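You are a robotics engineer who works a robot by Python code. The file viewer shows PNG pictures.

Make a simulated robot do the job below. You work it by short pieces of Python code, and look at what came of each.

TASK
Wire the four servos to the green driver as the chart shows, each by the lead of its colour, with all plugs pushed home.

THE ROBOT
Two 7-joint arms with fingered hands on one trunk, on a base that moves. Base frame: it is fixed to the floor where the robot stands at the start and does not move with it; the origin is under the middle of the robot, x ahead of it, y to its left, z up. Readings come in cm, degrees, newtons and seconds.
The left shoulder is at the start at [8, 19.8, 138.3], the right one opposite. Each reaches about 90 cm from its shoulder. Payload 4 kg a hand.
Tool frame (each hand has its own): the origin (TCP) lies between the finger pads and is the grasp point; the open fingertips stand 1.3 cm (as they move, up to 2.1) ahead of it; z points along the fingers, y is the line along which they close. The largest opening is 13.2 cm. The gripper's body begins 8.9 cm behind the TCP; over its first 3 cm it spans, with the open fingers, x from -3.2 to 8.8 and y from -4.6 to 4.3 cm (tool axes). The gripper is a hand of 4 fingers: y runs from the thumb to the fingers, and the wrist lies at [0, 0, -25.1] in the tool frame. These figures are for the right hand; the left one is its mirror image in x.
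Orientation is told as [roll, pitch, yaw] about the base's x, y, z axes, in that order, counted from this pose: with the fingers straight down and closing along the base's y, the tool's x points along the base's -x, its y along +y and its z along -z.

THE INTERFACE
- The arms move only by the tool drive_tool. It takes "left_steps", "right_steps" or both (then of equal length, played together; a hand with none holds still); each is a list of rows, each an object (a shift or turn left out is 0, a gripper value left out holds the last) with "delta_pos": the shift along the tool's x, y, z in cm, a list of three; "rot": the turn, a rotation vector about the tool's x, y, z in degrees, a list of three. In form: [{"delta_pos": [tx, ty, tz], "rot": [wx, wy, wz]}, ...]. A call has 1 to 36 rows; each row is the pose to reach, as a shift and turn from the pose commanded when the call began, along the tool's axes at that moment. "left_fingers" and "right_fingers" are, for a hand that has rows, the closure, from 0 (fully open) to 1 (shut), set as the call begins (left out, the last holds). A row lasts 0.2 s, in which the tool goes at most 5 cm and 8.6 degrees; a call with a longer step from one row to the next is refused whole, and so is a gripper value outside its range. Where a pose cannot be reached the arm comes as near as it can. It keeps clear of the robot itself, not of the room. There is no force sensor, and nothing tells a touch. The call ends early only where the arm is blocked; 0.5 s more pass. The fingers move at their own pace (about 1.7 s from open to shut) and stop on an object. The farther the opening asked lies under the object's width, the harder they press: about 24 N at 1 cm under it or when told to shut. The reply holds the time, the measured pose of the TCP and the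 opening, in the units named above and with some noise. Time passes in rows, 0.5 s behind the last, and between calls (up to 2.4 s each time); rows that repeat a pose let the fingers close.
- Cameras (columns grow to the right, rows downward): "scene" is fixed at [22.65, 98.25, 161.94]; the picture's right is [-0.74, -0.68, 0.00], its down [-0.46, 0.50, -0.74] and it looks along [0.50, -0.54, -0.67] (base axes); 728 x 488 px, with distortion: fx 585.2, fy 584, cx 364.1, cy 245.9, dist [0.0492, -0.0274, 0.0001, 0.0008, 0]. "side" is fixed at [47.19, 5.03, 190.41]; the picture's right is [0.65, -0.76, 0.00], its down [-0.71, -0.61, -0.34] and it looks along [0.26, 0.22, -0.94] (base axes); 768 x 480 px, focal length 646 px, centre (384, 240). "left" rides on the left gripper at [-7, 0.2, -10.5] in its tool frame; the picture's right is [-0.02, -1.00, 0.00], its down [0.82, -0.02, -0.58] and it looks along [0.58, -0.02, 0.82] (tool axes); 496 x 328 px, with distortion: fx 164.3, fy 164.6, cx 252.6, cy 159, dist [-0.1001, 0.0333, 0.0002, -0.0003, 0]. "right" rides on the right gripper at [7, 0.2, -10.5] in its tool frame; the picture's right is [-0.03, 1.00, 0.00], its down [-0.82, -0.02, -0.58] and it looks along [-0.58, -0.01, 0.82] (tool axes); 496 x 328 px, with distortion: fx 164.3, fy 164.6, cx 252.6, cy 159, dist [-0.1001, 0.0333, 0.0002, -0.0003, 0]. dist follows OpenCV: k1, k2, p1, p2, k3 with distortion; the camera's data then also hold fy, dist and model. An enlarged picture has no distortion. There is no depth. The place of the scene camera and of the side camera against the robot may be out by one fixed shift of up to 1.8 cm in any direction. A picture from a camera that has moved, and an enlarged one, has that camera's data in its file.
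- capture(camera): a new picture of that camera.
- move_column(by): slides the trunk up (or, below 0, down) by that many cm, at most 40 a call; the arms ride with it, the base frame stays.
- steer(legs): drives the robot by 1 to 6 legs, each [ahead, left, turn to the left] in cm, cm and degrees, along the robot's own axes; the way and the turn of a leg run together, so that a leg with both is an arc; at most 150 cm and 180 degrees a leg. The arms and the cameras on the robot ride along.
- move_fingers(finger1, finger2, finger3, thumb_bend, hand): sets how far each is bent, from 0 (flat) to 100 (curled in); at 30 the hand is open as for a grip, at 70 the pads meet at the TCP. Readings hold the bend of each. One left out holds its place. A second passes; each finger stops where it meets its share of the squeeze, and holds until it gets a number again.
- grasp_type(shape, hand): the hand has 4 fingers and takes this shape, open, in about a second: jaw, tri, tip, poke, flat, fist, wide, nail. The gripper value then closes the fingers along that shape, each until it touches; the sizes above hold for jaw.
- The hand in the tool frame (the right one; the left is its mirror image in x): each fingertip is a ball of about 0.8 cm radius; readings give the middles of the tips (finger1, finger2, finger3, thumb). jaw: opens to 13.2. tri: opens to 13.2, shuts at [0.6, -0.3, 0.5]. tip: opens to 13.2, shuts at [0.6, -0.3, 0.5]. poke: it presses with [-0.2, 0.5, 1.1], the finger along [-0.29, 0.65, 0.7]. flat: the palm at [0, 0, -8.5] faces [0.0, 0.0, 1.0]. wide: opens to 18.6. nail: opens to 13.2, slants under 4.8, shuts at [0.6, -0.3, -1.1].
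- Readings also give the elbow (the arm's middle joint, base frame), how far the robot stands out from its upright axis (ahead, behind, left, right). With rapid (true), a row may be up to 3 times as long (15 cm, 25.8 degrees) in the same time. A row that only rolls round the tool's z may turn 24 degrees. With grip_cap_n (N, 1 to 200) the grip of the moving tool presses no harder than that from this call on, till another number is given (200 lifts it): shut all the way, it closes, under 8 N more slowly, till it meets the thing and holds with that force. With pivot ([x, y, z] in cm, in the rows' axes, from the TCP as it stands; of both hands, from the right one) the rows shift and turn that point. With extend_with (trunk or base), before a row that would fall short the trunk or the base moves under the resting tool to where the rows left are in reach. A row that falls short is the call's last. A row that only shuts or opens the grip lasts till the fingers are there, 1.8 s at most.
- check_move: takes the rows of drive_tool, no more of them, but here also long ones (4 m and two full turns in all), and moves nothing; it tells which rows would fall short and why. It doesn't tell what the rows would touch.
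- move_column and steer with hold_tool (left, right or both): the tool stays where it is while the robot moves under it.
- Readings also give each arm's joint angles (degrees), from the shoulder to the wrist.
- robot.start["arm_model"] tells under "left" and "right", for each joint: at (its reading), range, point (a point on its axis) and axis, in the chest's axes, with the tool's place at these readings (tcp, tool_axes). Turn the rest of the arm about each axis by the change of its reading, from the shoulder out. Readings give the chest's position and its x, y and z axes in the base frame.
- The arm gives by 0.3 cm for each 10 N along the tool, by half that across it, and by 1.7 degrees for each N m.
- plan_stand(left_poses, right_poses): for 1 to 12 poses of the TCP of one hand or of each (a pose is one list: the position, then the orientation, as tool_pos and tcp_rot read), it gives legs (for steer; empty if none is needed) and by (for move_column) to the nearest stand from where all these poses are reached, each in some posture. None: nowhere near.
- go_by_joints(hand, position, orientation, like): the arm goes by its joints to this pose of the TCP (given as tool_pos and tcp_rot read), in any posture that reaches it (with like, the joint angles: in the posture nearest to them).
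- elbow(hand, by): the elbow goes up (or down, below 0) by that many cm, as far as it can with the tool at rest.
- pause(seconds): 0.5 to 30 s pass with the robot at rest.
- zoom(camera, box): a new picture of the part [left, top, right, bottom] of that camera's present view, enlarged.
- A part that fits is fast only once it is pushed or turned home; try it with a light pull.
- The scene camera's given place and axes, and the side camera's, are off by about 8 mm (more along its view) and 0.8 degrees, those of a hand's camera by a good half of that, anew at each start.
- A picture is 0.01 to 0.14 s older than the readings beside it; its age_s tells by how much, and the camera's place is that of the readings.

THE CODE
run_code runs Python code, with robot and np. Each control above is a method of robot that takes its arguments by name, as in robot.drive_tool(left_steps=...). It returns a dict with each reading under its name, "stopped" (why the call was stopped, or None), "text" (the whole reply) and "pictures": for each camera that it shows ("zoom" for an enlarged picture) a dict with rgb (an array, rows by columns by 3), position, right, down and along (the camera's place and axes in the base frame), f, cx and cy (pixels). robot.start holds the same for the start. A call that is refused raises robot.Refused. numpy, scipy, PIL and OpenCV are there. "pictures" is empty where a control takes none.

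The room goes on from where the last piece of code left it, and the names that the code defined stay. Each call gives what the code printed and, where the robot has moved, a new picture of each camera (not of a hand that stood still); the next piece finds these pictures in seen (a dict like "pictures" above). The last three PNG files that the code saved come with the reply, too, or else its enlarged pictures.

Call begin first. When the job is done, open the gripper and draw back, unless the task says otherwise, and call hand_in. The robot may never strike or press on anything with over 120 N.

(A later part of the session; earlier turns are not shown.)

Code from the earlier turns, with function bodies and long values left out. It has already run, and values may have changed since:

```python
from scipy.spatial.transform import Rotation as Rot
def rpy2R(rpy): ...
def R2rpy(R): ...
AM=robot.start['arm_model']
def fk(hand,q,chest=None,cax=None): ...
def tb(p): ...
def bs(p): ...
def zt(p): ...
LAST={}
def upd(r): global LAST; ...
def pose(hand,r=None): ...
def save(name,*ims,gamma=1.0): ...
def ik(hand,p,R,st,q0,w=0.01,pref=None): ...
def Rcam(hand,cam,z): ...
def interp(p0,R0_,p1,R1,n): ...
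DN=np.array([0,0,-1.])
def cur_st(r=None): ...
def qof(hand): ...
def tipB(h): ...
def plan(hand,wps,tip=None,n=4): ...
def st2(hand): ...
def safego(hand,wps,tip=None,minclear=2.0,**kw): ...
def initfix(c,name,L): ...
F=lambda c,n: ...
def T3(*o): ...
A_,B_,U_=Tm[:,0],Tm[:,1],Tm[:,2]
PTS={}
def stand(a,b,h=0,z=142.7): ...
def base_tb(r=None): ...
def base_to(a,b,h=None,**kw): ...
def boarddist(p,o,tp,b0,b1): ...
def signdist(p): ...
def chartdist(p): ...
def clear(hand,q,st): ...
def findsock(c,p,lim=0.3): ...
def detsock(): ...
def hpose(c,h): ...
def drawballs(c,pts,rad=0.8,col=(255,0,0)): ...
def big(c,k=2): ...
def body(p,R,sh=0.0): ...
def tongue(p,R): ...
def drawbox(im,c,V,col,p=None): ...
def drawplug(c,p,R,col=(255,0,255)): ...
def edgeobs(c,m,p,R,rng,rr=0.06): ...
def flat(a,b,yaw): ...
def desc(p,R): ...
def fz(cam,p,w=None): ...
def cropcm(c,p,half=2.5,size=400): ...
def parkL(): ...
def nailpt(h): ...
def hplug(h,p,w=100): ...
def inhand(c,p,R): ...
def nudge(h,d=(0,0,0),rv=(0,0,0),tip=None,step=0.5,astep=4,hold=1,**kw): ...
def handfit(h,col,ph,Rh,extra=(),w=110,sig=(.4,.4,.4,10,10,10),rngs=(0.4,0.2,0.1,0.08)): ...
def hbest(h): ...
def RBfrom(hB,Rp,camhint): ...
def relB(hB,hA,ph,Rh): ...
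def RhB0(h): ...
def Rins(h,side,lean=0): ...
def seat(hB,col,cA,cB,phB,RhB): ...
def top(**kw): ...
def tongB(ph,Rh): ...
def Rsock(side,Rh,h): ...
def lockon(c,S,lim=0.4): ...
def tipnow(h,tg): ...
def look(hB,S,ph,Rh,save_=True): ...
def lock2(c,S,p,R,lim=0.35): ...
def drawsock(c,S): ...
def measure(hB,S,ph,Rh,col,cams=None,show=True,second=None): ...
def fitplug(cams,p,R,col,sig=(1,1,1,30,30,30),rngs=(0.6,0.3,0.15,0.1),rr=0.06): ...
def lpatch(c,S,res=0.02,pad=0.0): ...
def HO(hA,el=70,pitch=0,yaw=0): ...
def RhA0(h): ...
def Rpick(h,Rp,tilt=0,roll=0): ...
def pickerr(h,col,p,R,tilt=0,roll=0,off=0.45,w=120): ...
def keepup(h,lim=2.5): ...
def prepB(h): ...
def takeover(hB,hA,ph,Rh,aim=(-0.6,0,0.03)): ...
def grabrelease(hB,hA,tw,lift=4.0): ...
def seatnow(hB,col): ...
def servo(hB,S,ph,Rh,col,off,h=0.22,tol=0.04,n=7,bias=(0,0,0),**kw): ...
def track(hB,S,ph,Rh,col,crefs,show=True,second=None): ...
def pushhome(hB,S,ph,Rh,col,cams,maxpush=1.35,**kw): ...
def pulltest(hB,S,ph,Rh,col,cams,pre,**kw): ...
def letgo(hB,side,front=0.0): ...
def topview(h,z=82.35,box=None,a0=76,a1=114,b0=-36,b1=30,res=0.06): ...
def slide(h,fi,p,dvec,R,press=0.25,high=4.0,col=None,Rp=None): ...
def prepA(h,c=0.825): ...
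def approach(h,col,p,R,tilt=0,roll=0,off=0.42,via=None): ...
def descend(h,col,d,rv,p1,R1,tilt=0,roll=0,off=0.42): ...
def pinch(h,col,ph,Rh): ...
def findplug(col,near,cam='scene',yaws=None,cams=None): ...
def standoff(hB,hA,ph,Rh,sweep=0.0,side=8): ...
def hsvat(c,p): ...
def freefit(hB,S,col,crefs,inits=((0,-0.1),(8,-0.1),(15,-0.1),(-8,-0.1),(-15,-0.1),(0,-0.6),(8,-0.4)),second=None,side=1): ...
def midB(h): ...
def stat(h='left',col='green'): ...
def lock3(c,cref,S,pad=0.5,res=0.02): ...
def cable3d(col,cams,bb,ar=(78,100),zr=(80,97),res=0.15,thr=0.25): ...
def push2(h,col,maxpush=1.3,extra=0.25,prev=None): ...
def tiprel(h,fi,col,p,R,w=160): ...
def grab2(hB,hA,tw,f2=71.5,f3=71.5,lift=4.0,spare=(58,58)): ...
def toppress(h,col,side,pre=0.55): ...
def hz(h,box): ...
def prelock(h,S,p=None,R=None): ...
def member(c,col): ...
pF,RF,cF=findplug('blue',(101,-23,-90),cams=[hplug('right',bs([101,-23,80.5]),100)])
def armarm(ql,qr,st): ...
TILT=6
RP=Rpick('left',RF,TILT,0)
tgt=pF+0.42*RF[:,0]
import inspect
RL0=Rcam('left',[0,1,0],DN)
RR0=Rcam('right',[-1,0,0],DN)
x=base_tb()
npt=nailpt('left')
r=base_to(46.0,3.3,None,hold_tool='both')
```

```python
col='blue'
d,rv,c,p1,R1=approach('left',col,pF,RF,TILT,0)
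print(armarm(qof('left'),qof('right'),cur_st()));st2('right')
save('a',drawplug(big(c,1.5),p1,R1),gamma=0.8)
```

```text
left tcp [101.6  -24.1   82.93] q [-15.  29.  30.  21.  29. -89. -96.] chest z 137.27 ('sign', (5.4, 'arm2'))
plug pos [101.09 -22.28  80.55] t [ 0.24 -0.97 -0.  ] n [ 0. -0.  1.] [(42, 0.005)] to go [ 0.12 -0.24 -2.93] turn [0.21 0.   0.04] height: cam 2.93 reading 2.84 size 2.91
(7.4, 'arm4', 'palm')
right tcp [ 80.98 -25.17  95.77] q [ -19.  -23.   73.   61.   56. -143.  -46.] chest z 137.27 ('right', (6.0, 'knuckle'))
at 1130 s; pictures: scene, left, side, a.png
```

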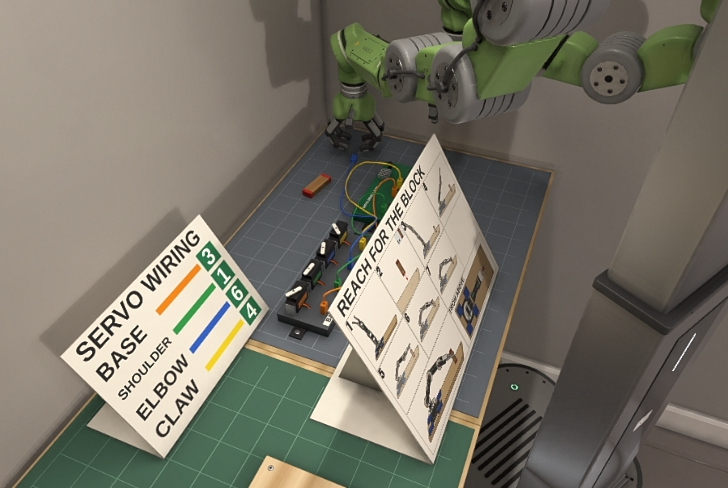

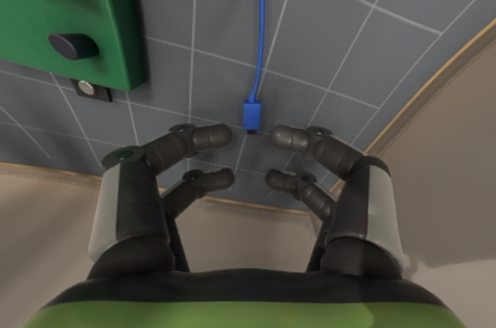

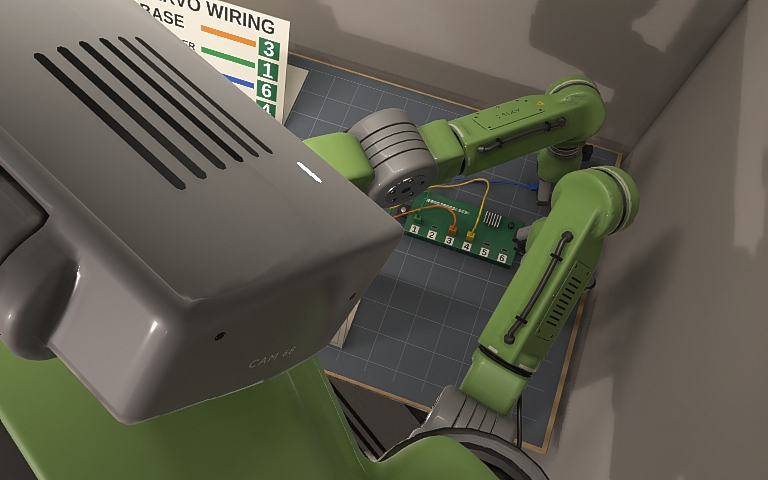

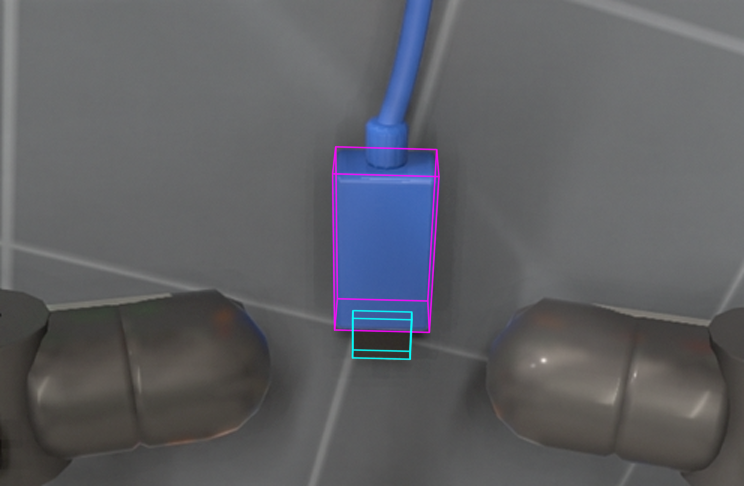

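```python
ph,Rh=descend('left',col,d,rv,p1,R1,TILT,0);st2('left')
pp,HR=pose('left');c=hplug('left',pp+HR@ph,120);save('a',big(c,1.5),gamma=0.8)
```

```text
plug pos [101.24 -22.22  80.55] t [ 0.24 -0.97 -0.  ] n [ 0. -0.  1.] [(41, 0.005)] to go [-0.04  0.15 -0.69] turn [ 0.11 -0.03  0.03] height: cam 0.69 reading 0.56 size 0.68
plug pos [101.22 -22.32  80.54] t [ 0.24 -0.97 -0.  ] n [ 0. -0.  1.] [(39, 0.004)] to go [ 0.08  0.11 -0.08] turn [ 0.13  0.02 -0.04] height: cam 0.08 reading -0.02 size 0.15
in hand [-2.26 -0.1  -0.62]
left tcp [101.64 -24.53  80.07] q [-15.  36.  20.  19.  27. -81. -99.] chest z 137.28 ('sign', (6.0, 'arm2'))
at 1133 s; pictures: scene, left, side, a.png
```

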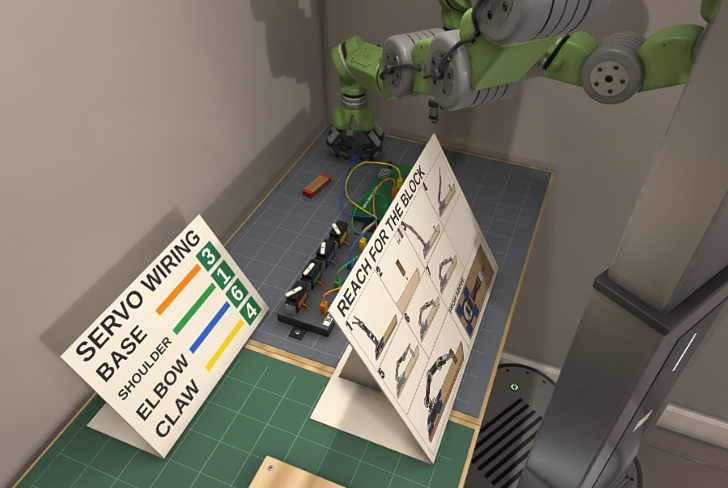

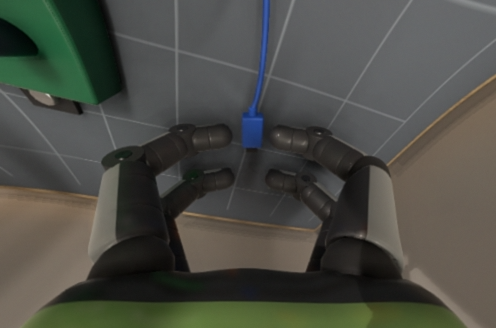

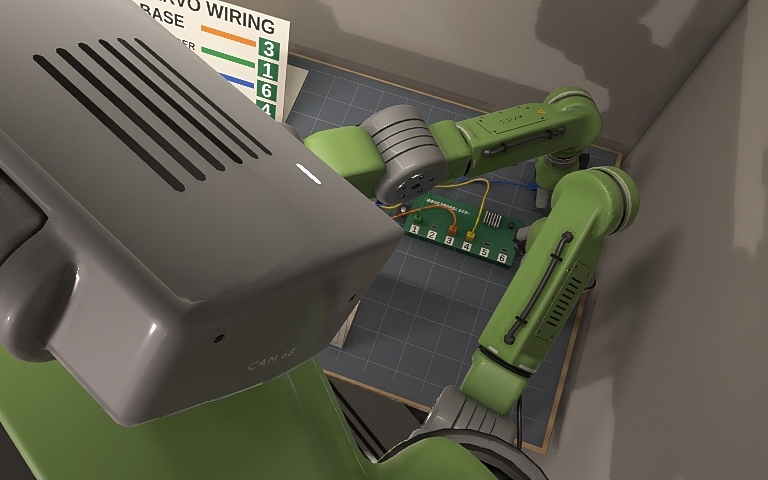

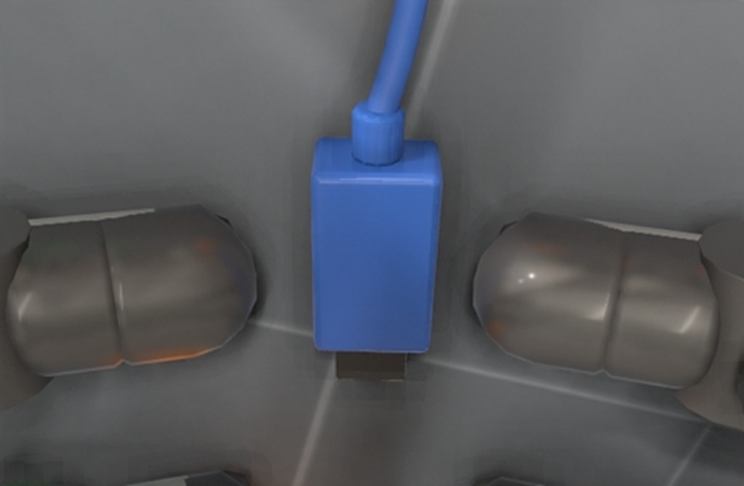

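```python
phA,RhA=pinch('left',col,ph,Rh);st2('left');print(tb(PTS['sC']),tb(PTS['d6']))
```

```text
[[-1.73, 1.28, -1.09], [1.81, 0.54, -1.1], [1.9, -0.56, -1.08], [-1.89, -1.18, -1.06]]
left in hand [-2.17 -0.01 -0.59] t [0.99 0.01 0.13] n [ 0.13 -0.01 -0.99] [(33, 0.006)] | world pos [101.18 -22.3   83.35] t [ 0.23 -0.97 -0.03] n [ 0.02 -0.02  1.  ]
left tcp [101.73 -24.27  83.04] q [-15.  30.  29.  20.  29. -89. -96.] chest z 137.27 ('sign', (5.9, 'arm2'))
[86.83 13.22 82.34] [ 86.77 -19.87  82.32]
at 1136 s; pictures: scene, left, side, a.png
```

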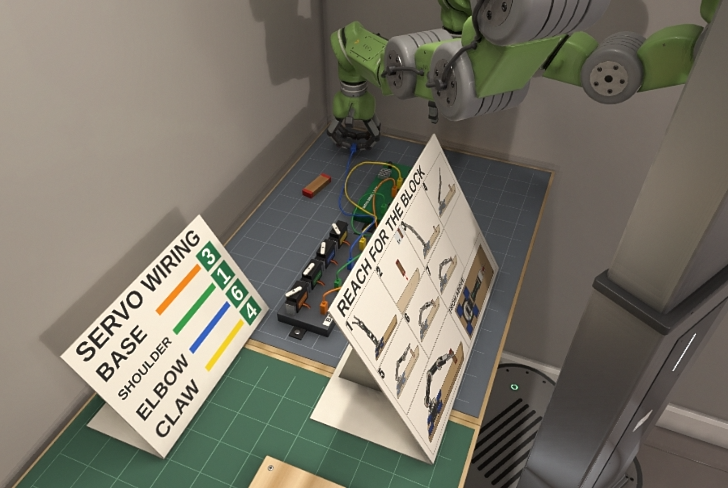

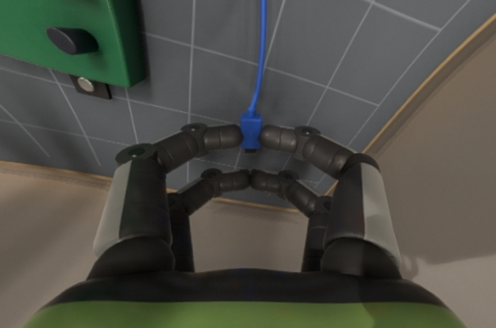

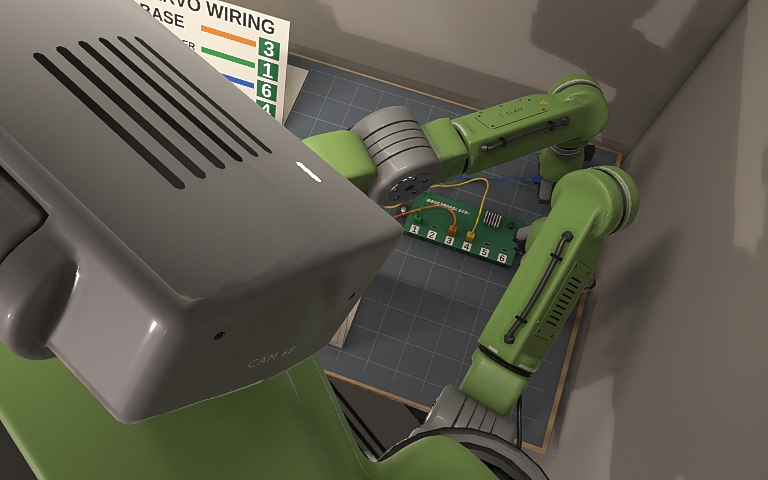

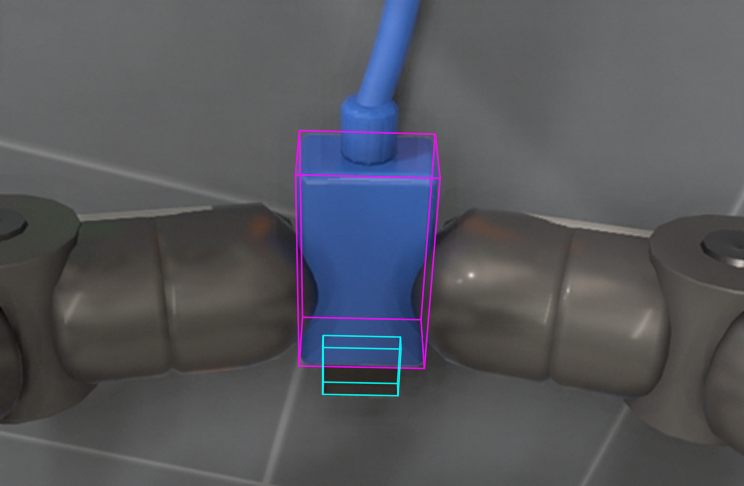

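```python
p0,R0=pose('left')
w=[(bs([103,-20,88]),R0),(bs([104,-16,95]),R0)]
plan('left',w,tip=phA)
safego('left',w,tip=phA,step=1.5,hold=1);st2('left')
a=fz('scene',bs([95,-6,86]),) 
```

```text
[-18.  35.  35.   2.  19. -80.  30.] 0.0 ('right', (5.3, 'cam'))
   [-12.  27.  50.   2.  29. -88. -99.] 0.0 ('back', (5.4, 'knuckle'))
   [  -8.   17.   70.    2.   35. -102.  -97.] 0.0 ('back', (4.4, 'knuckle'))
left tcp [100.89 -26.46  86.27] q [ -18.   39.   17.   31.   34. -104. -172.] chest z 135.93 ('right', (4.6, 'knuckle'))
at 1139 s; pictures: scene, left, side, 1564_zoom.png
```

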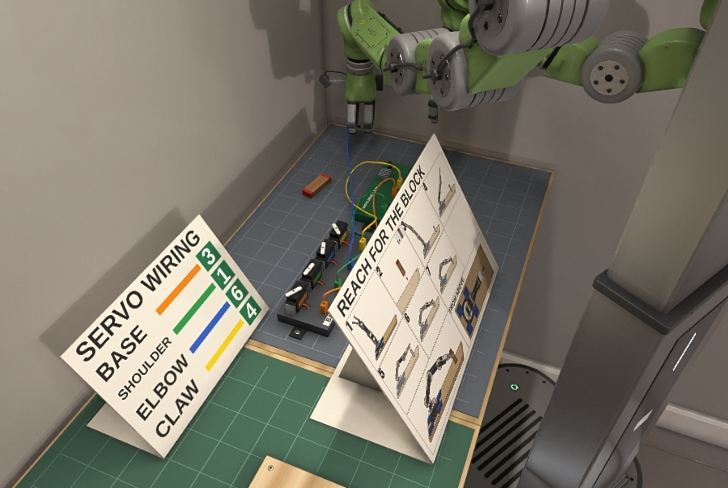

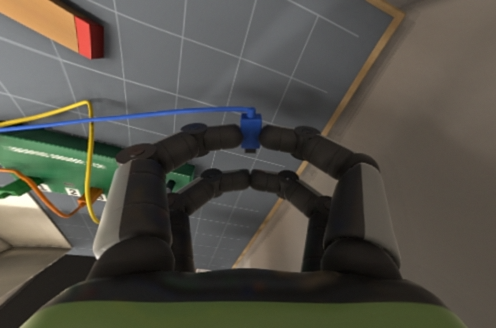

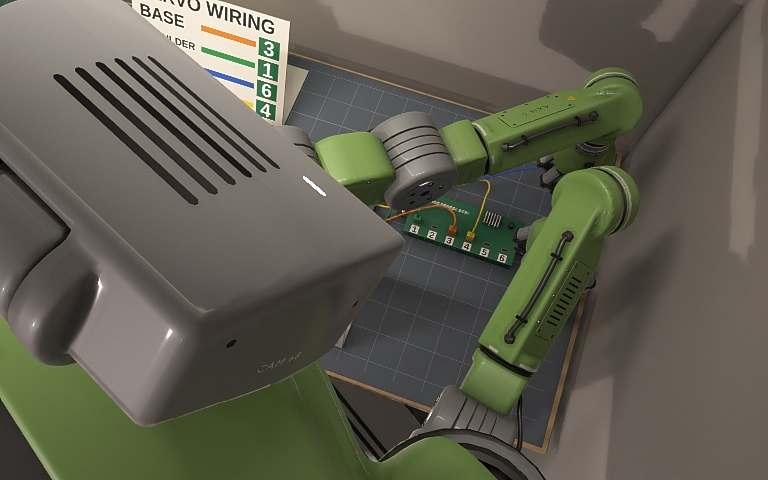

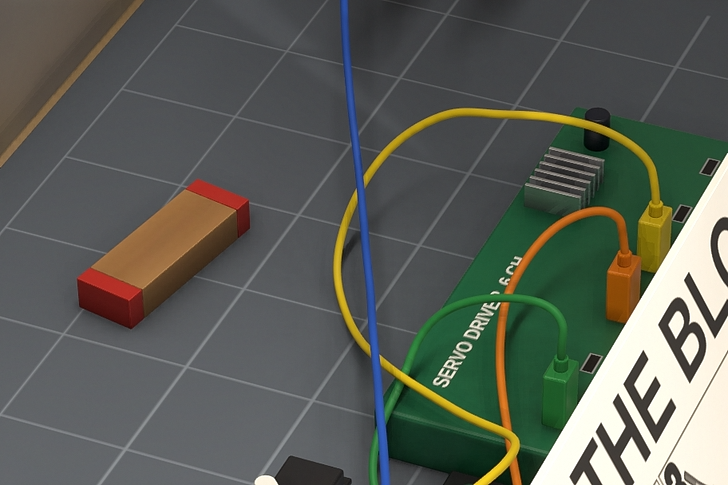

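```python
import types
for k,v in list(globals().items()):
    if isinstance(v,types.FunctionType) and v.__globals__ is globals():
        def names(co):
            s=set(co.co_names)
            for c_ in co.co_consts:
                if isinstance(c_,types.CodeType): s|=names(c_)
            return s
        n=names(v.__code__)&{'R0','p0','w','a','x','z','st','ql','qr','pl','pr','RL0','RR0','npt','o','c','d','r','s','f','R','pt','ab','prr','el','er','pp','HR','k','v','n'}
        if n: print(k,n)
print(LAST['text'])
```

```text
rpy2R {'R0'}
R2rpy {'R0'}
ik {'x'}
bundle {'x'}
initfix {'x'}
fitplug {'x'}
time: 1138.6
left_tool_pos: [103.68, 11.41, 86.27]
left_tcp_rot: [-1.8, 1.1, 38.3]
left_opening: 0.44
left_shape: nail
left_bend: [73.0, 75.0, 75.0, 57.0]
left_fingertips: [[-1.73, 1.28, -1.09], [1.81, 0.54, -1.1], [1.9, -0.56, -1.08], [-1.89, -1.18, -1.06]]
left_joint angles: [-17.8, 38.8, 17.4, 31.3, 34.5, -104.1, -172.2]
left_elbow: [76.17, 26.02, 116.69]
left hand out of reach, approached as far as the arm can: row 13 (row 13: joint 7 at its end (1 is at the shoulder); short by 0.2 cm and 4.0 degrees)
right_tool_pos: [84.57, 5.38, 95.91]
right_tcp_rot: [-0.1, -0.2, 21.1]
right_opening: 1.79
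right_shape: fingers
right_bend: [92.0, 57.0, 57.0, 41.0]
right_fingertips: [[1.88, -2.0, -2.88], [-1.84, 3.01, 0.52], [-1.83, -2.95, 0.47], [1.86, -3.7, -0.14]]
right_joint angles: [-18.8, -25.3, 79.2, 56.6, 55.5, -142.3, -45.8]
right_elbow: [54.47, 0.51, 113.82]
left joints allow a turn about the tool's z of: [0.0, -350.0]
trunk travel left (down, up): [-78.5, 5.5]
robot x, y, heading: [41.21, 20.06, -8.9]
stands out: [69.5, 27.5, 28.3, 29.1]
chest position: [41.96, 19.81, 135.93]
chest axes: [[0.9873, -0.1586, -0.0025], [0.1586, 0.9873, 0.0002], [0.0024, -0.0006, 1.0]]
at 1139 s; pictures: none, as the robot has not moved
```

```python
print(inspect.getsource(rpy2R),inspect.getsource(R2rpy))
R0=np.diag([-1.,1.,-1.])
for h in ['left','right']:
    t_,Rq,_=fk(h,qof(h),*cur_st());pp,HR=pose(h)
    print(h,np.round(t_-pp,2),np.degrees(Rot.from_matrix(Rq@HR.T).magnitude()).round(2))
pp,HR=pose('left');print('plug',tb(pp+HR@phA),'t',tb(HR@RhA[:,0]))
a=fz('scene',PTS['sC']+[0,0,1.5],70);b=fz('scene',bs([88,3,85]),150)
save('a',a,gamma=0.7);save('b',b,gamma=0.7)
c,p1,R1,ph2,Rh2=handfit('left',col,phA,RhA,sig=(.3,.3,.08,6,6,6),rngs=(0.3,0.15,0.08));save('c',drawplug(big(c,1.5),p1,R1),gamma=0.8)
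```

```text
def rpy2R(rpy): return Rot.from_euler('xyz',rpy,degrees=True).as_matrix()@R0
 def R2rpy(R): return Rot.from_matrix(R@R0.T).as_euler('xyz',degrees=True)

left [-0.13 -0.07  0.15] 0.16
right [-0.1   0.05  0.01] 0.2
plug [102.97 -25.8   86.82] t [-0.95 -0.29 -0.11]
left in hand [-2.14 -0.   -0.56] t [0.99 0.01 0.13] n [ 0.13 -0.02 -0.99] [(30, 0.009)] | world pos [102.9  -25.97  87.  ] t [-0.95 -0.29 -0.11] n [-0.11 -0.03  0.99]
at 1139 s; pictures: a.png, b.png, c.png
```

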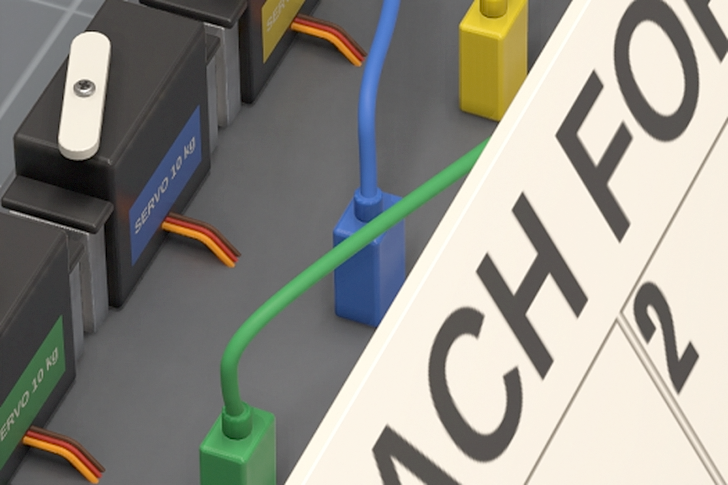

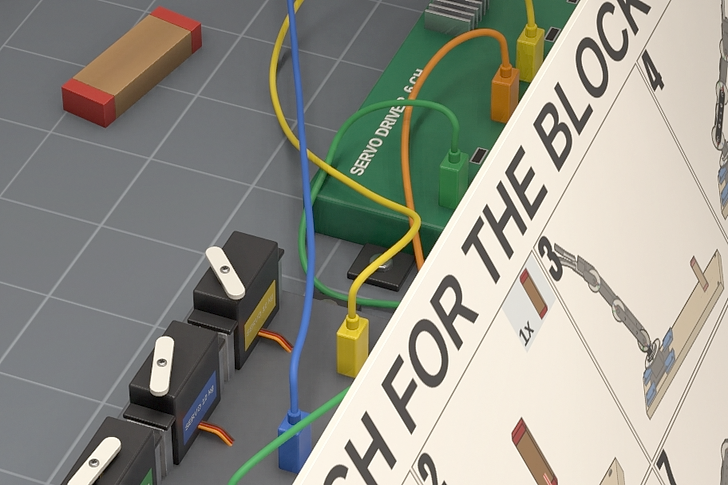

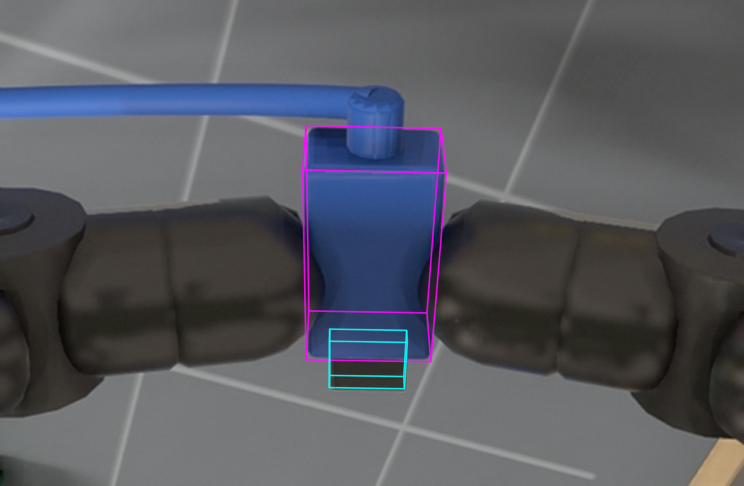

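```python
phA,RhA=ph2,Rh2
wp=[(bs([103,-23,88]),None),(bs([103,-20,90]),RP)]
plan('left',wp,tip=phA)
r=safego('left',wp,tip=phA,step=1.0,astep=6,hold=1);st2('left');st2('right');print('out of reach' in r['text'])
c,p1,R1,ph2,Rh2=handfit('left',col,phA,RhA,sig=(.3,.3,.08,6,6,6),rngs=(0.3,0.15,0.08));save('c',drawplug(big(c,1.5),p1,R1),gamma=0.8)
b=fz('scene',bs([95,-6,86]),170);save('b',b,gamma=0.7)
```

```text
[ -18.   40.   14.   34.   35. -105. -172.] 0.02 ('right', (4.6, 'knuckle'))
   [ -16.   29.   31.   30.   37. -109. -172.] 0.02 ('sign', (4.5, 'arm2'))
   [-12.  24.  57.   2.  32. -94. -96.] 0.0 ('back', (5.3, 'cam'))
left tcp [103.61 -22.25  89.77] q [ -12.   24.   39.   32.   39. -110.  -88.] chest z 135.77 ('sign', (4.5, 'arm2'))
right tcp [ 80.92 -25.24  95.88] q [ -19.  -25.   80.   56.   56. -143.  -46.] chest z 135.77 ('right', (6.0, 'knuckle'))
False
left in hand [-2.15 -0.   -0.55] t [0.99 0.01 0.13] n [ 0.13 -0.02 -0.99] [(33, 0.005)] | world pos [103.04 -20.2   90.14] t [ 0.23 -0.97 -0.03] n [ 0.03 -0.02  1.  ]
at 1144 s; pictures: scene, left, side, c.png, b.png
```

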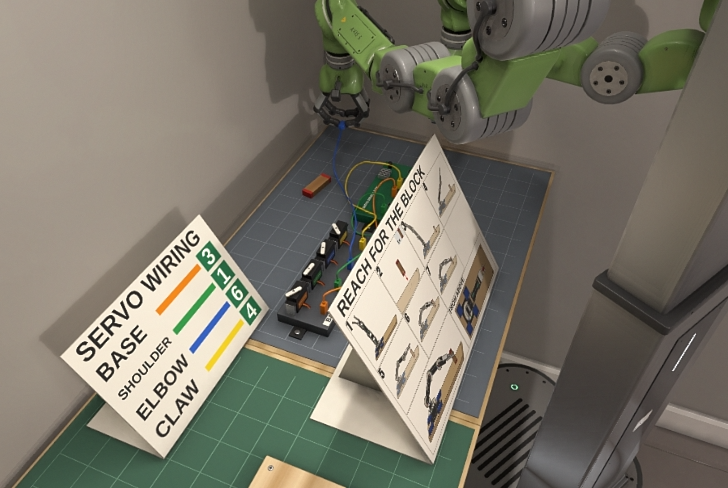

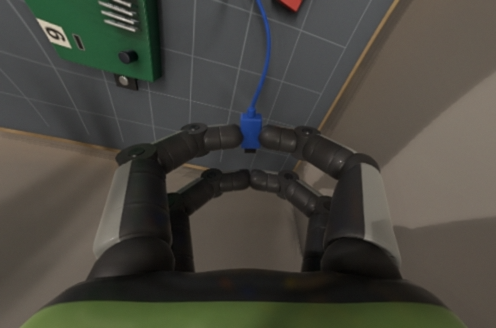

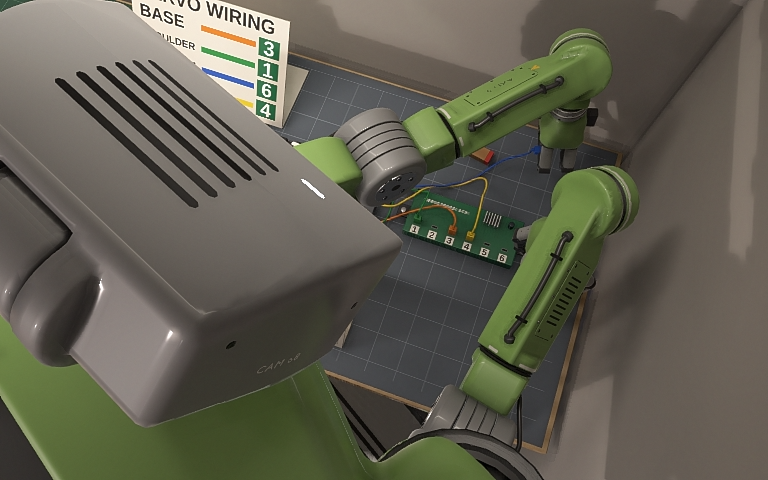

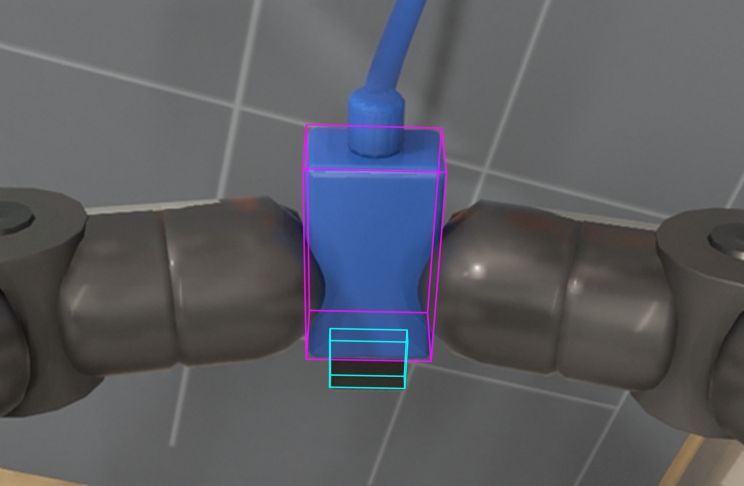

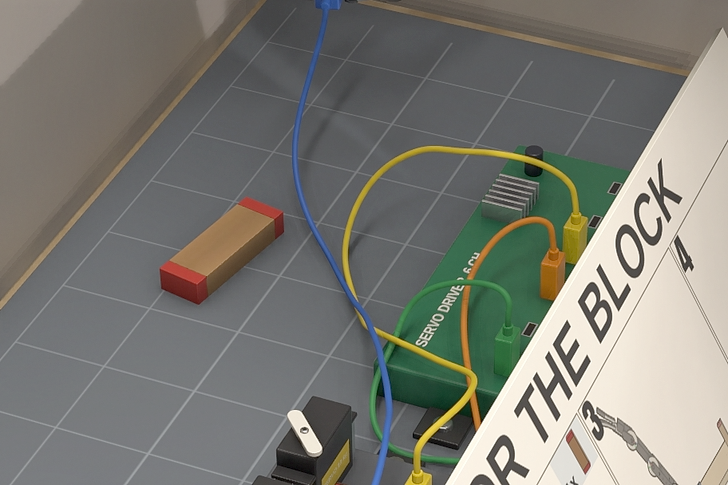

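```python
wp=[(bs([102.5,-16,96]),RP),(bs([100,-8,101]),RL0)]
plan('left',wp,tip=phA)
r=safego('left',wp,tip=phA,step=1.5,astep=6,hold=1);st2('left');st2('right');print('out of reach' in r['text'])
safego('right',[(bs([83,-24,101]),RR0)],step=2,hold=1)
top(hold_tool='both');st2('left');st2('right')
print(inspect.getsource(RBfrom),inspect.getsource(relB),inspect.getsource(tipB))
```

```text
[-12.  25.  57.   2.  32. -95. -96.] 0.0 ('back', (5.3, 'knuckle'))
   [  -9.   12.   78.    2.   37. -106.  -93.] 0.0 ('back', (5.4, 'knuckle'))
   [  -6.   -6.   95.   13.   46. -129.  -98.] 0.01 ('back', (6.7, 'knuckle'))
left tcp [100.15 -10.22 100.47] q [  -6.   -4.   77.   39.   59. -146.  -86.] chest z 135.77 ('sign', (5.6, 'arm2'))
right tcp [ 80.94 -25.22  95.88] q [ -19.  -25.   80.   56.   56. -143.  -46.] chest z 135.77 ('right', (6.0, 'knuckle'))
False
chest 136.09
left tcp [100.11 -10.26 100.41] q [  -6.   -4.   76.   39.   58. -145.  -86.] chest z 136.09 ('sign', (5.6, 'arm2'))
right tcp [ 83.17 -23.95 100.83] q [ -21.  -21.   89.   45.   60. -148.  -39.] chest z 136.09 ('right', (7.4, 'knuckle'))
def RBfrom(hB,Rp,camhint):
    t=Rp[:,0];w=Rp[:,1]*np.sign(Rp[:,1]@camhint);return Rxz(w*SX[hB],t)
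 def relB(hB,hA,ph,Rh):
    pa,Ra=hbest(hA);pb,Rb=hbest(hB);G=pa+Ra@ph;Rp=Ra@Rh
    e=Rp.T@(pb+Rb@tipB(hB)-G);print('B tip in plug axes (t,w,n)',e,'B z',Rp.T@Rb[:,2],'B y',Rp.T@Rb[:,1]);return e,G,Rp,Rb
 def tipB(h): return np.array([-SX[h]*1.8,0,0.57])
at 1149 s; pictures: scene, right, left, side
```

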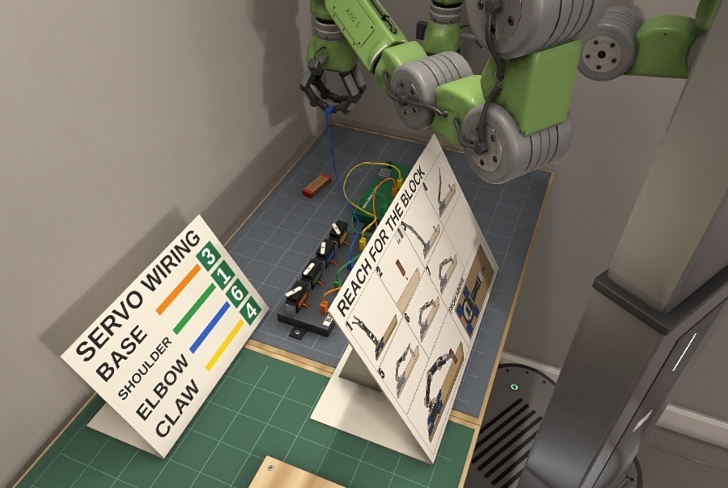

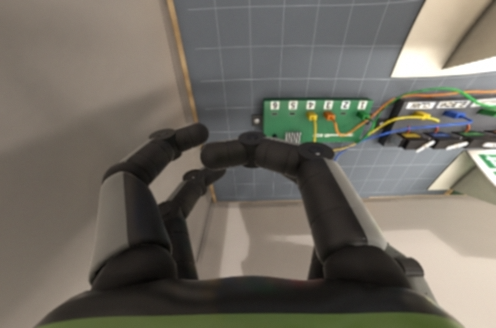

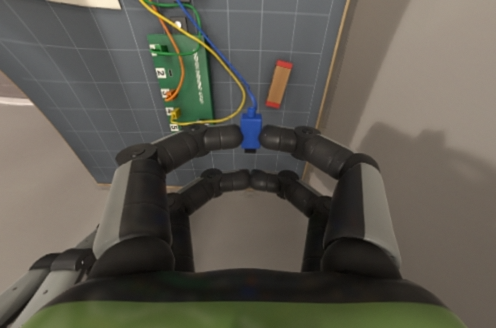

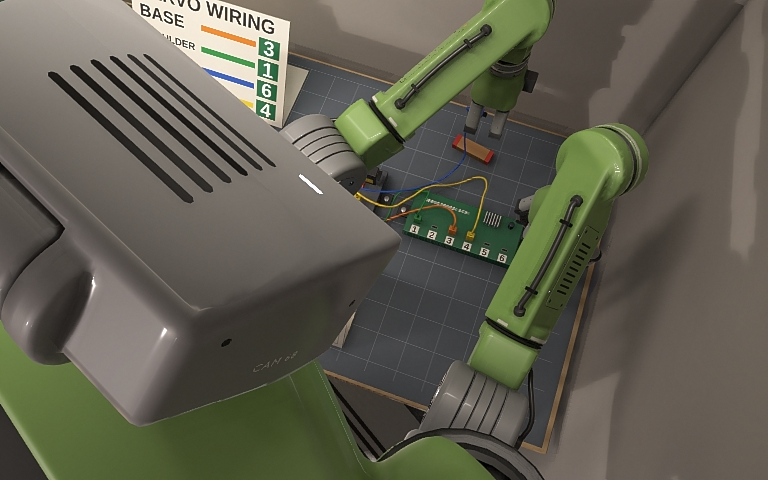

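```python
print(LAST['stopped']);print(LAST['text'])
```

```text
None
time: 1149.4
left_tool_pos: [97.15, 26.26, 100.41]
left_tcp_rot: [0.0, 0.3, 110.9]
left_opening: 0.44
left_shape: nail
left_bend: [73.0, 75.0, 75.0, 57.0]
left_fingertips: [[-1.73, 1.28, -1.09], [1.81, 0.54, -1.1], [1.9, -0.56, -1.08], [-1.89, -1.18, -1.06]]
left_joint angles: [-5.7, -3.9, 76.2, 39.4, 58.4, -145.4, -86.1]
left_elbow: [68.25, 33.92, 117.57]
right_tool_pos: [86.23, 7.41, 100.83]
right_tcp_rot: [-0.1, -0.2, 21.1]
right_opening: 1.79
right_shape: fingers
right_bend: [92.0, 57.0, 57.0, 41.0]
right_fingertips: [[1.88, -2.0, -2.88], [-1.84, 3.01, 0.52], [-1.83, -2.95, 0.47], [1.86, -3.7, -0.14]]
right_joint angles: [-21.1, -21.3, 89.1, 45.0, 59.7, -147.6, -39.3]
right_elbow: [57.18, 1.42, 117.33]
right hand out of reach, approached as far as the arm can: row 1
trunk travel left (down, up): [-77.1, 6.9]
robot x, y, heading: [41.21, 20.06, -8.9]
stands out: [60.4, 27.5, 27.5, 28.9]
chest position: [41.89, 19.95, 136.09]
chest axes: [[0.9873, -0.1586, -0.0022], [0.1586, 0.9873, -0.0002], [0.0022, -0.0001, 1.0]]
at 1149 s; pictures: none, as the robot has not moved
```

```python
upd(robot.move_column(by=4.0));print(LAST['stopped']);st2('left');st2('right')
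safego('right',[(bs([83.5,-23,99]),RR0)],step=2,hold=1)
safego('left',[(bs([99,-5,101]),RL0)],tip=phA,step=1.5,hold=1)
top();st2('left');st2('right')
ql,qr=qof('left'),qof('right');x0_=np.r_[base_tb(),LAST['chest position'][2]]
for s in np.linspace(0,1,5):
    xx_=x0_*(1-s)+s*np.array([44,2,-3,142])
    st=stand(*xx_)
    ql,el=ik('left',*pose('left'),st,ql);qr,er=ik('right',*pose('right'),st,qr)
    print(xx_.round(1),ql.round(0),round(el,2),min(clear('left',ql,st).items(),key=lambda x:x[1][0]),qr.round(0),round(er,2),min(clear('right',qr,st).items(),key=lambda x:x[1][0]),armarm(ql,qr,st))
```

```text
None
left tcp [100.13 -10.17 104.37] q [  -6.   -4.   76.   39.   58. -146.  -86.] chest z 140.04 ('back', (9.1, 'knuckle'))
right tcp [ 83.17 -23.9  104.74] q [ -21.  -21.   90.   45.   60. -148.  -39.] chest z 140.04 ('right', (7.4, 'knuckle'))
chest 142.73
left tcp [ 99.17  -7.08 103.29] q [  -3.  -12.   74.   47.   55. -141.  -92.] chest z 142.73 ('sign', (9.9, 'arm2'))
right tcp [ 83.38 -22.76 101.71] q [ -23.  -20.   78.   50.   52. -138.  -46.] chest z 142.73 ('right', (8.4, 'knuckle'))
[ 45.7   4.  -29.9 142.7] [  -3.   -9.   72.   46.   54. -140.  -93.] 0.0 ('back', (9.9, 'knuckle')) [ -22.  -18.   77.   49.   52. -137.  -46.] 0.0 ('right', (8.4, 'knuckle')) (11.0, 'knuckle', 'knuckle')
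[ 45.2   3.5 -23.2 142.5] [ -10.   -1.   67.   42.   53. -138.  -94.] 0.0 ('back', (9.9, 'knuckle')) [ -16.  -24.   80.   52.   53. -139.  -44.] 0.0 ('right', (8.4, 'knuckle')) (11.0, 'knuckle', 'knuckle')
[ 44.8   3.  -16.4 142.4] [ -16.    7.   62.   38.   51. -136.  -96.] 0.0 ('back', (9.9, 'knuckle')) [  -9.  -31.   83.   56.   54. -140.  -43.] 0.0 ('right', (8.4, 'knuckle')) (11.0, 'knuckle', 'knuckle')
[ 44.4   2.5  -9.7 142.2] [ -22.   15.   56.   35.   49. -133.  -99.] 0.0 ('back', (9.9, 'knuckle')) [  -3.  -37.   85.   61.   54. -140.  -43.] 0.0 ('right', (8.4, 'knuckle')) (11.0, 'knuckle', 'knuckle')
[ 44.   2.  -3. 142.] [ -28.   23.   48.   32.   47. -130. -102.] 0.0 ('back', (9.9, 'knuckle')) [   5.  -42.   87.   65.   55. -141.  -43.] 0.0 ('right', (8.4, 'knuckle')) (11.0, 'knuckle', 'knuckle')
at 1154 s; pictures: scene, right, left, side
```

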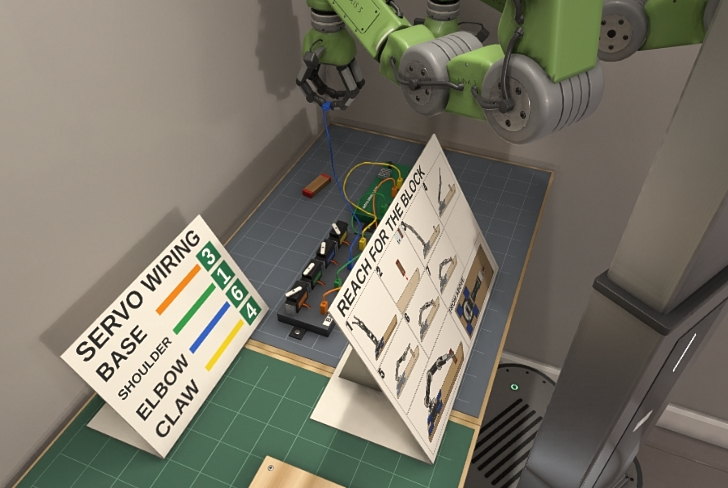

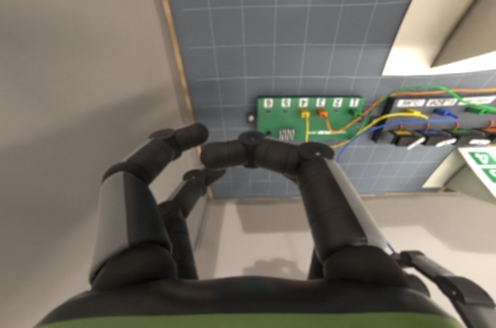

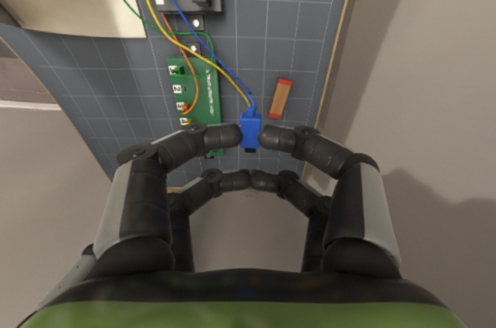

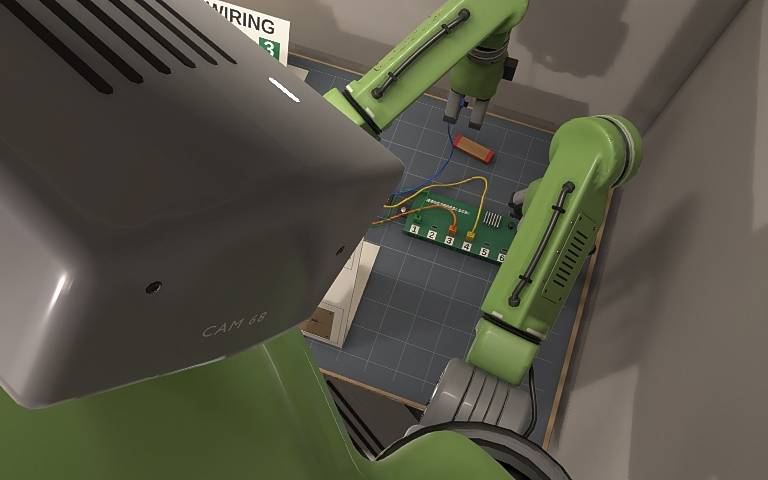

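```python
S=PTS['d6']
RA=HO('left',70,30,10)@RhA.T
def mc(h,q,st): 
    k,(v,wh)=min(clear(h,q,st).items(),key=lambda x:x[1][0]);return '%s %.1f %s'%(k,v,wh)
Rh_=RhB0('right');phB_=np.array([-1.83,0.1,1.15])
for stn in [(44,3,-2),(44,3,-10),(44,0,-6)]:
  st=stand(*stn,142.7)
  for gb in [5.5,0,-3]:
    G=bs([95,gb,98]);print(stn,gb)
    ql=qof('left');pcur=bs([99,-5,103]);Rc_=RL0;worst=(99,'');em=0
    for pt,R in [(bs([99,gb,101]),Rcam('left',[-1,0,0],DN)),(bs([99,gb+2,100]),Rcam('left',[0,-1,0],DN)),(bs([97,gb+1.5,99]),Rcam('left',[1,-.3,0],[0,-.2,-1])),(G,RA)]:
        for pi,Ri in interp(pcur,Rc_,pt,R,4):
            ql,el=ik('left',pi-Ri@phA,Ri,st,ql);em=max(em,el);worst=min(worst,min(clear('left',ql,st).values()))
        pcur,Rc_=pt,R
    Rp=RA@RhA;RB=RBfrom('right',Rp,-A_)
    qr,er=ik('right',G-0.6*Rp[:,0]-RB@tipB('right'),RB,st,qof('right'))
    print('   L',ql.round(0),round(em,2),worst,mc('left',ql,st),' R',qr.round(0),round(er,2),mc('right',qr,st))
  RI=Rsock(-1,Rh_,'right');tg=tongB(phB_,Rh_)
  qr,er=ik('right',S-RI@tg,RI,st,qr);print('   insert',qr.round(0),round(er,2),mc('right',qr,st))
  Ro=Rcam('left',[.25,0,1],[-.2,-1,-.75])
  for ob in [(92,-5,94),(93,-8,94)]:
    ql2,el=ik('left',bs(ob),Ro,st,ql);print('   obs',ob,ql2.round(0),round(el,2),mc('left',ql2,st),armarm(ql2,qr,st))
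```

```text
(44, 3, -2) 5.5
   L [   6.    6.   59.   10.   90. -118.   39.] 0.0 (5.1, 'arm3') sign 5.1 arm3  R [ -12.    8.   59.   24.   78. -125.  -28.] 0.0 back 9.4 wrist
(44, 3, -2) 0
   L [  -0.    6.   59.   11.   88. -111.   40.] 0.0 (4.9, 'arm3') sign 4.9 arm3  R [  -6.    5.   63.   23.   81. -130.  -30.] 0.0 back 9.4 wrist
(44, 3, -2) -3
   L [  -4.    7.   58.   11.   87. -107.   40.] 0.0 (4.9, 'arm3') sign 4.9 arm3  R [  -2.    5.   64.   22.   82. -133.  -31.] 0.0 back 9.4 wrist
   insert [   5.  -19.   46.   63.   36. -110. -152.] 0.0 right 5.8 cam
   obs (92, -5, 94) [ -8.  -2.  60.  17.  85. -99.  35.] 0.0 sign 2.6 arm3 (14.0, 'knuckle', 'flange')
   obs (93, -8, 94) [-11.   3.  56.  15.  84. -95.  35.] 0.0 sign 2.8 arm3 (11.1, 'knuckle', 'flange')
(44, 3, -10) 5.5
   L [  16.   -3.   63.   18.   92. -123.   43.] 0.0 (4.1, 'arm3') sign 4.1 arm3  R [ -21.   18.   50.   22.   77. -122.  -30.] 0.0 back 9.4 wrist
(44, 3, -10) 0
   L [   9.   -4.   65.   17.   89. -115.   43.] 0.0 (4.1, 'arm3') sign 4.1 arm3  R [ -15.   16.   53.   21.   79. -128.  -32.] 0.0 back 9.4 wrist
(44, 3, -10) -3
   L [   5.   -3.   66.   14.   88. -110.   42.] 0.0 (4.5, 'arm3') sign 4.5 arm3  R [ -11.   15.   54.   20.   80. -130.  -33.] 0.0 back 9.4 wrist
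   insert [  -4.  -11.   41.   61.   36. -111. -150.] 0.0 right 5.8 cam
   obs (92, -5, 94) [   1.  -11.   67.   21.   85. -101.   36.] 0.0 sign 2.3 arm3 (14.0, 'knuckle', 'flange')
   obs (93, -8, 94) [ -2.  -6.  63.  19.  84. -97.  36.] 0.0 sign 2.4 arm3 (11.1, 'knuckle', 'flange')
(44, 0, -6) 5.5
   L [  15.    3.   60.   13.   92. -125.   41.] 0.0 (4.7, 'arm3') sign 4.7 arm3  R [ -20.   15.   52.   23.   76. -120.  -28.] 0.0 back 9.4 wrist
(44, 0, -6) 0
   L [   8.    1.   63.   13.   90. -117.   41.] 0.0 (4.6, 'arm3') sign 4.6 arm3  R [ -14.   11.   56.   23.   79. -126.  -30.] 0.0 back 9.4 wrist
(44, 0, -6) -3
   L [   4.    1.   63.   12.   88. -112.   41.] 0.0 (4.7, 'arm3') sign 4.7 arm3  R [ -10.   10.   58.   22.   80. -129.  -31.] 0.0 back 9.4 wrist
   insert [  -4.  -15.   44.   63.   36. -111. -146.] 0.0 right 5.8 cam
   obs (92, -5, 94) [   1.   -8.   65.   19.   86. -104.   35.] 0.0 sign 2.5 arm3 (14.0, 'knuckle', 'flange')
   obs (93, -8, 94) [  -3.   -4.   61.   17.   85. -100.   35.] 0.0 sign 2.5 arm3 (11.1, 'knuckle', 'flange')
at 1154 s; pictures: none, as the robot has not moved
```

```python
safego('left',[(bs([99,-1,102]),RL0)],tip=phA,step=1.5,hold=1)
safego('right',[(bs([85.5,-22.5,100]),RR0)],step=2,hold=1)
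r=base_to(44,3,-5,hold_tool='both');print(r['stopped'],[l for l in r['text'].split('\n') if 'reach' in l or 'block' in l]);st2('left');st2('right');print(armarm(qof('left'),qof('right'),cur_st()))
```

```text
base [44.57  2.72 -4.28]
None []
left tcp [ 99.    -2.34 101.35] q [ -24.   13.   55.   36.   47. -130. -104.] chest z 142.78 ('back', (10.3, 'knuckle'))
right tcp [ 85.89 -21.85  99.96] q [   3.  -36.   82.   60.   50. -135.  -48.] chest z 142.78 ('right', (9.2, 'knuckle'))
(12.6, 'knuckle', 'knuckle')
at 1162 s; pictures: scene, right, left, side
```

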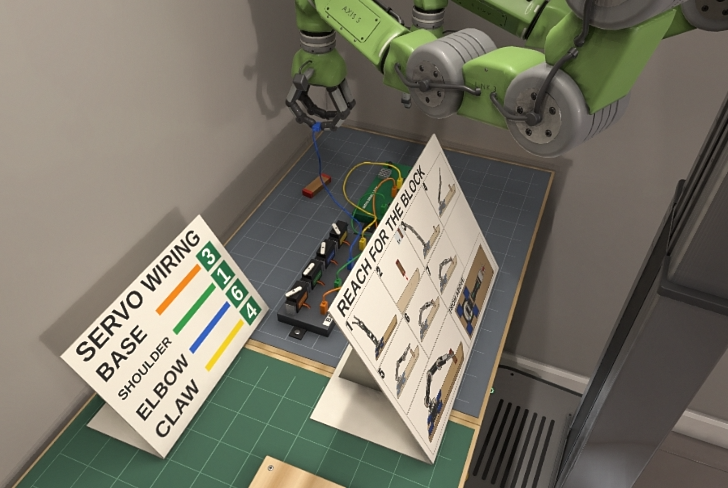

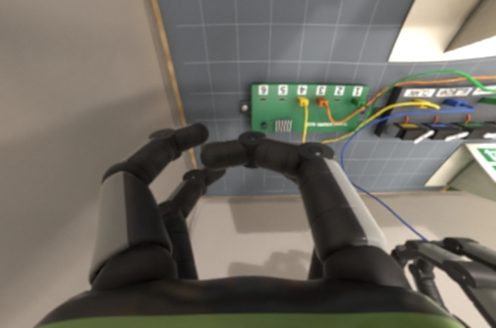

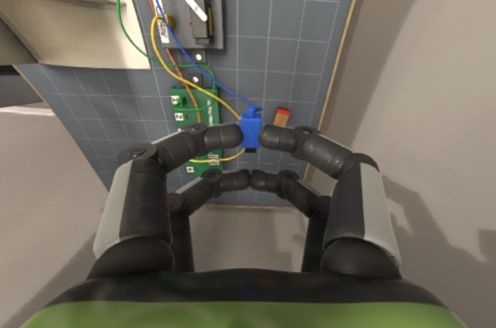

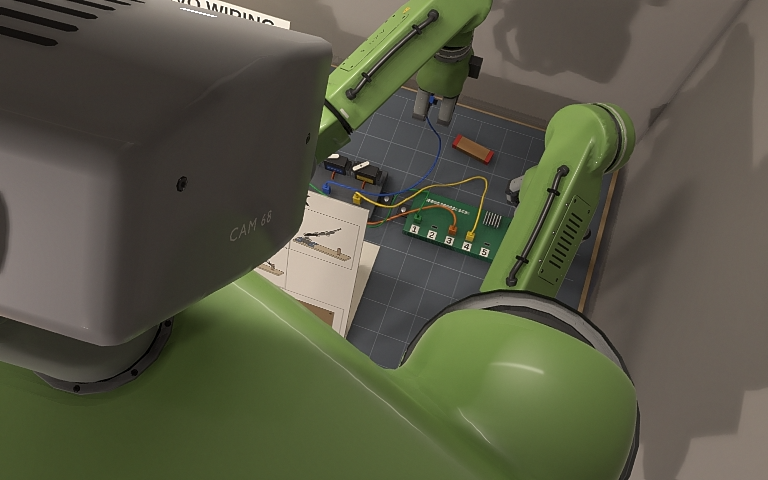

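```python
G=bs([95,-1,98.5]);RA=HO('left',70,30,10)@RhA.T
wp=[(bs([99,0,101]),Rcam('left',[-1,0,0],DN)),(bs([99,2,100]),Rcam('left',[0,-1,0],DN)),(bs([97,1,99]),Rcam('left',[1,-.3,0],[0,-.2,-1])),(G,RA)]
plan('left',wp,tip=phA)
r=safego('left',wp[:2],tip=phA,step=2,hold=1);print([l for l in r['text'].split('\n') if 'reach' in l]);st2('left')
```

```text
[ -24.   14.   75.    2.   36. -111. -115.] 0.0 ('back', (10.0, 'knuckle'))
   [ -20.   16.   71.    2.   35. -109.  -31.] 0.0 ('back', (8.3, 'wrist'))
   [ -17.    4.   83.    2.   35. -108.   56.] 0.0 ('back', (8.8, 'wrist'))
   [ -16.  -12.   95.    5.   42. -101.  124.] 0.01 ('back', (10.5, 'cam'))
   [   2.    2.   69.    2.   87. -108.   37.] 0.01 ('sign', (6.4, 'arm3'))
[]
left tcp [98.97  4.09 99.47] q [ -17.    2.   78.   14.   38. -115.   60.] chest z 142.52 ('back', (10.4, 'knuckle'))
at 1167 s; pictures: scene, left, side
```

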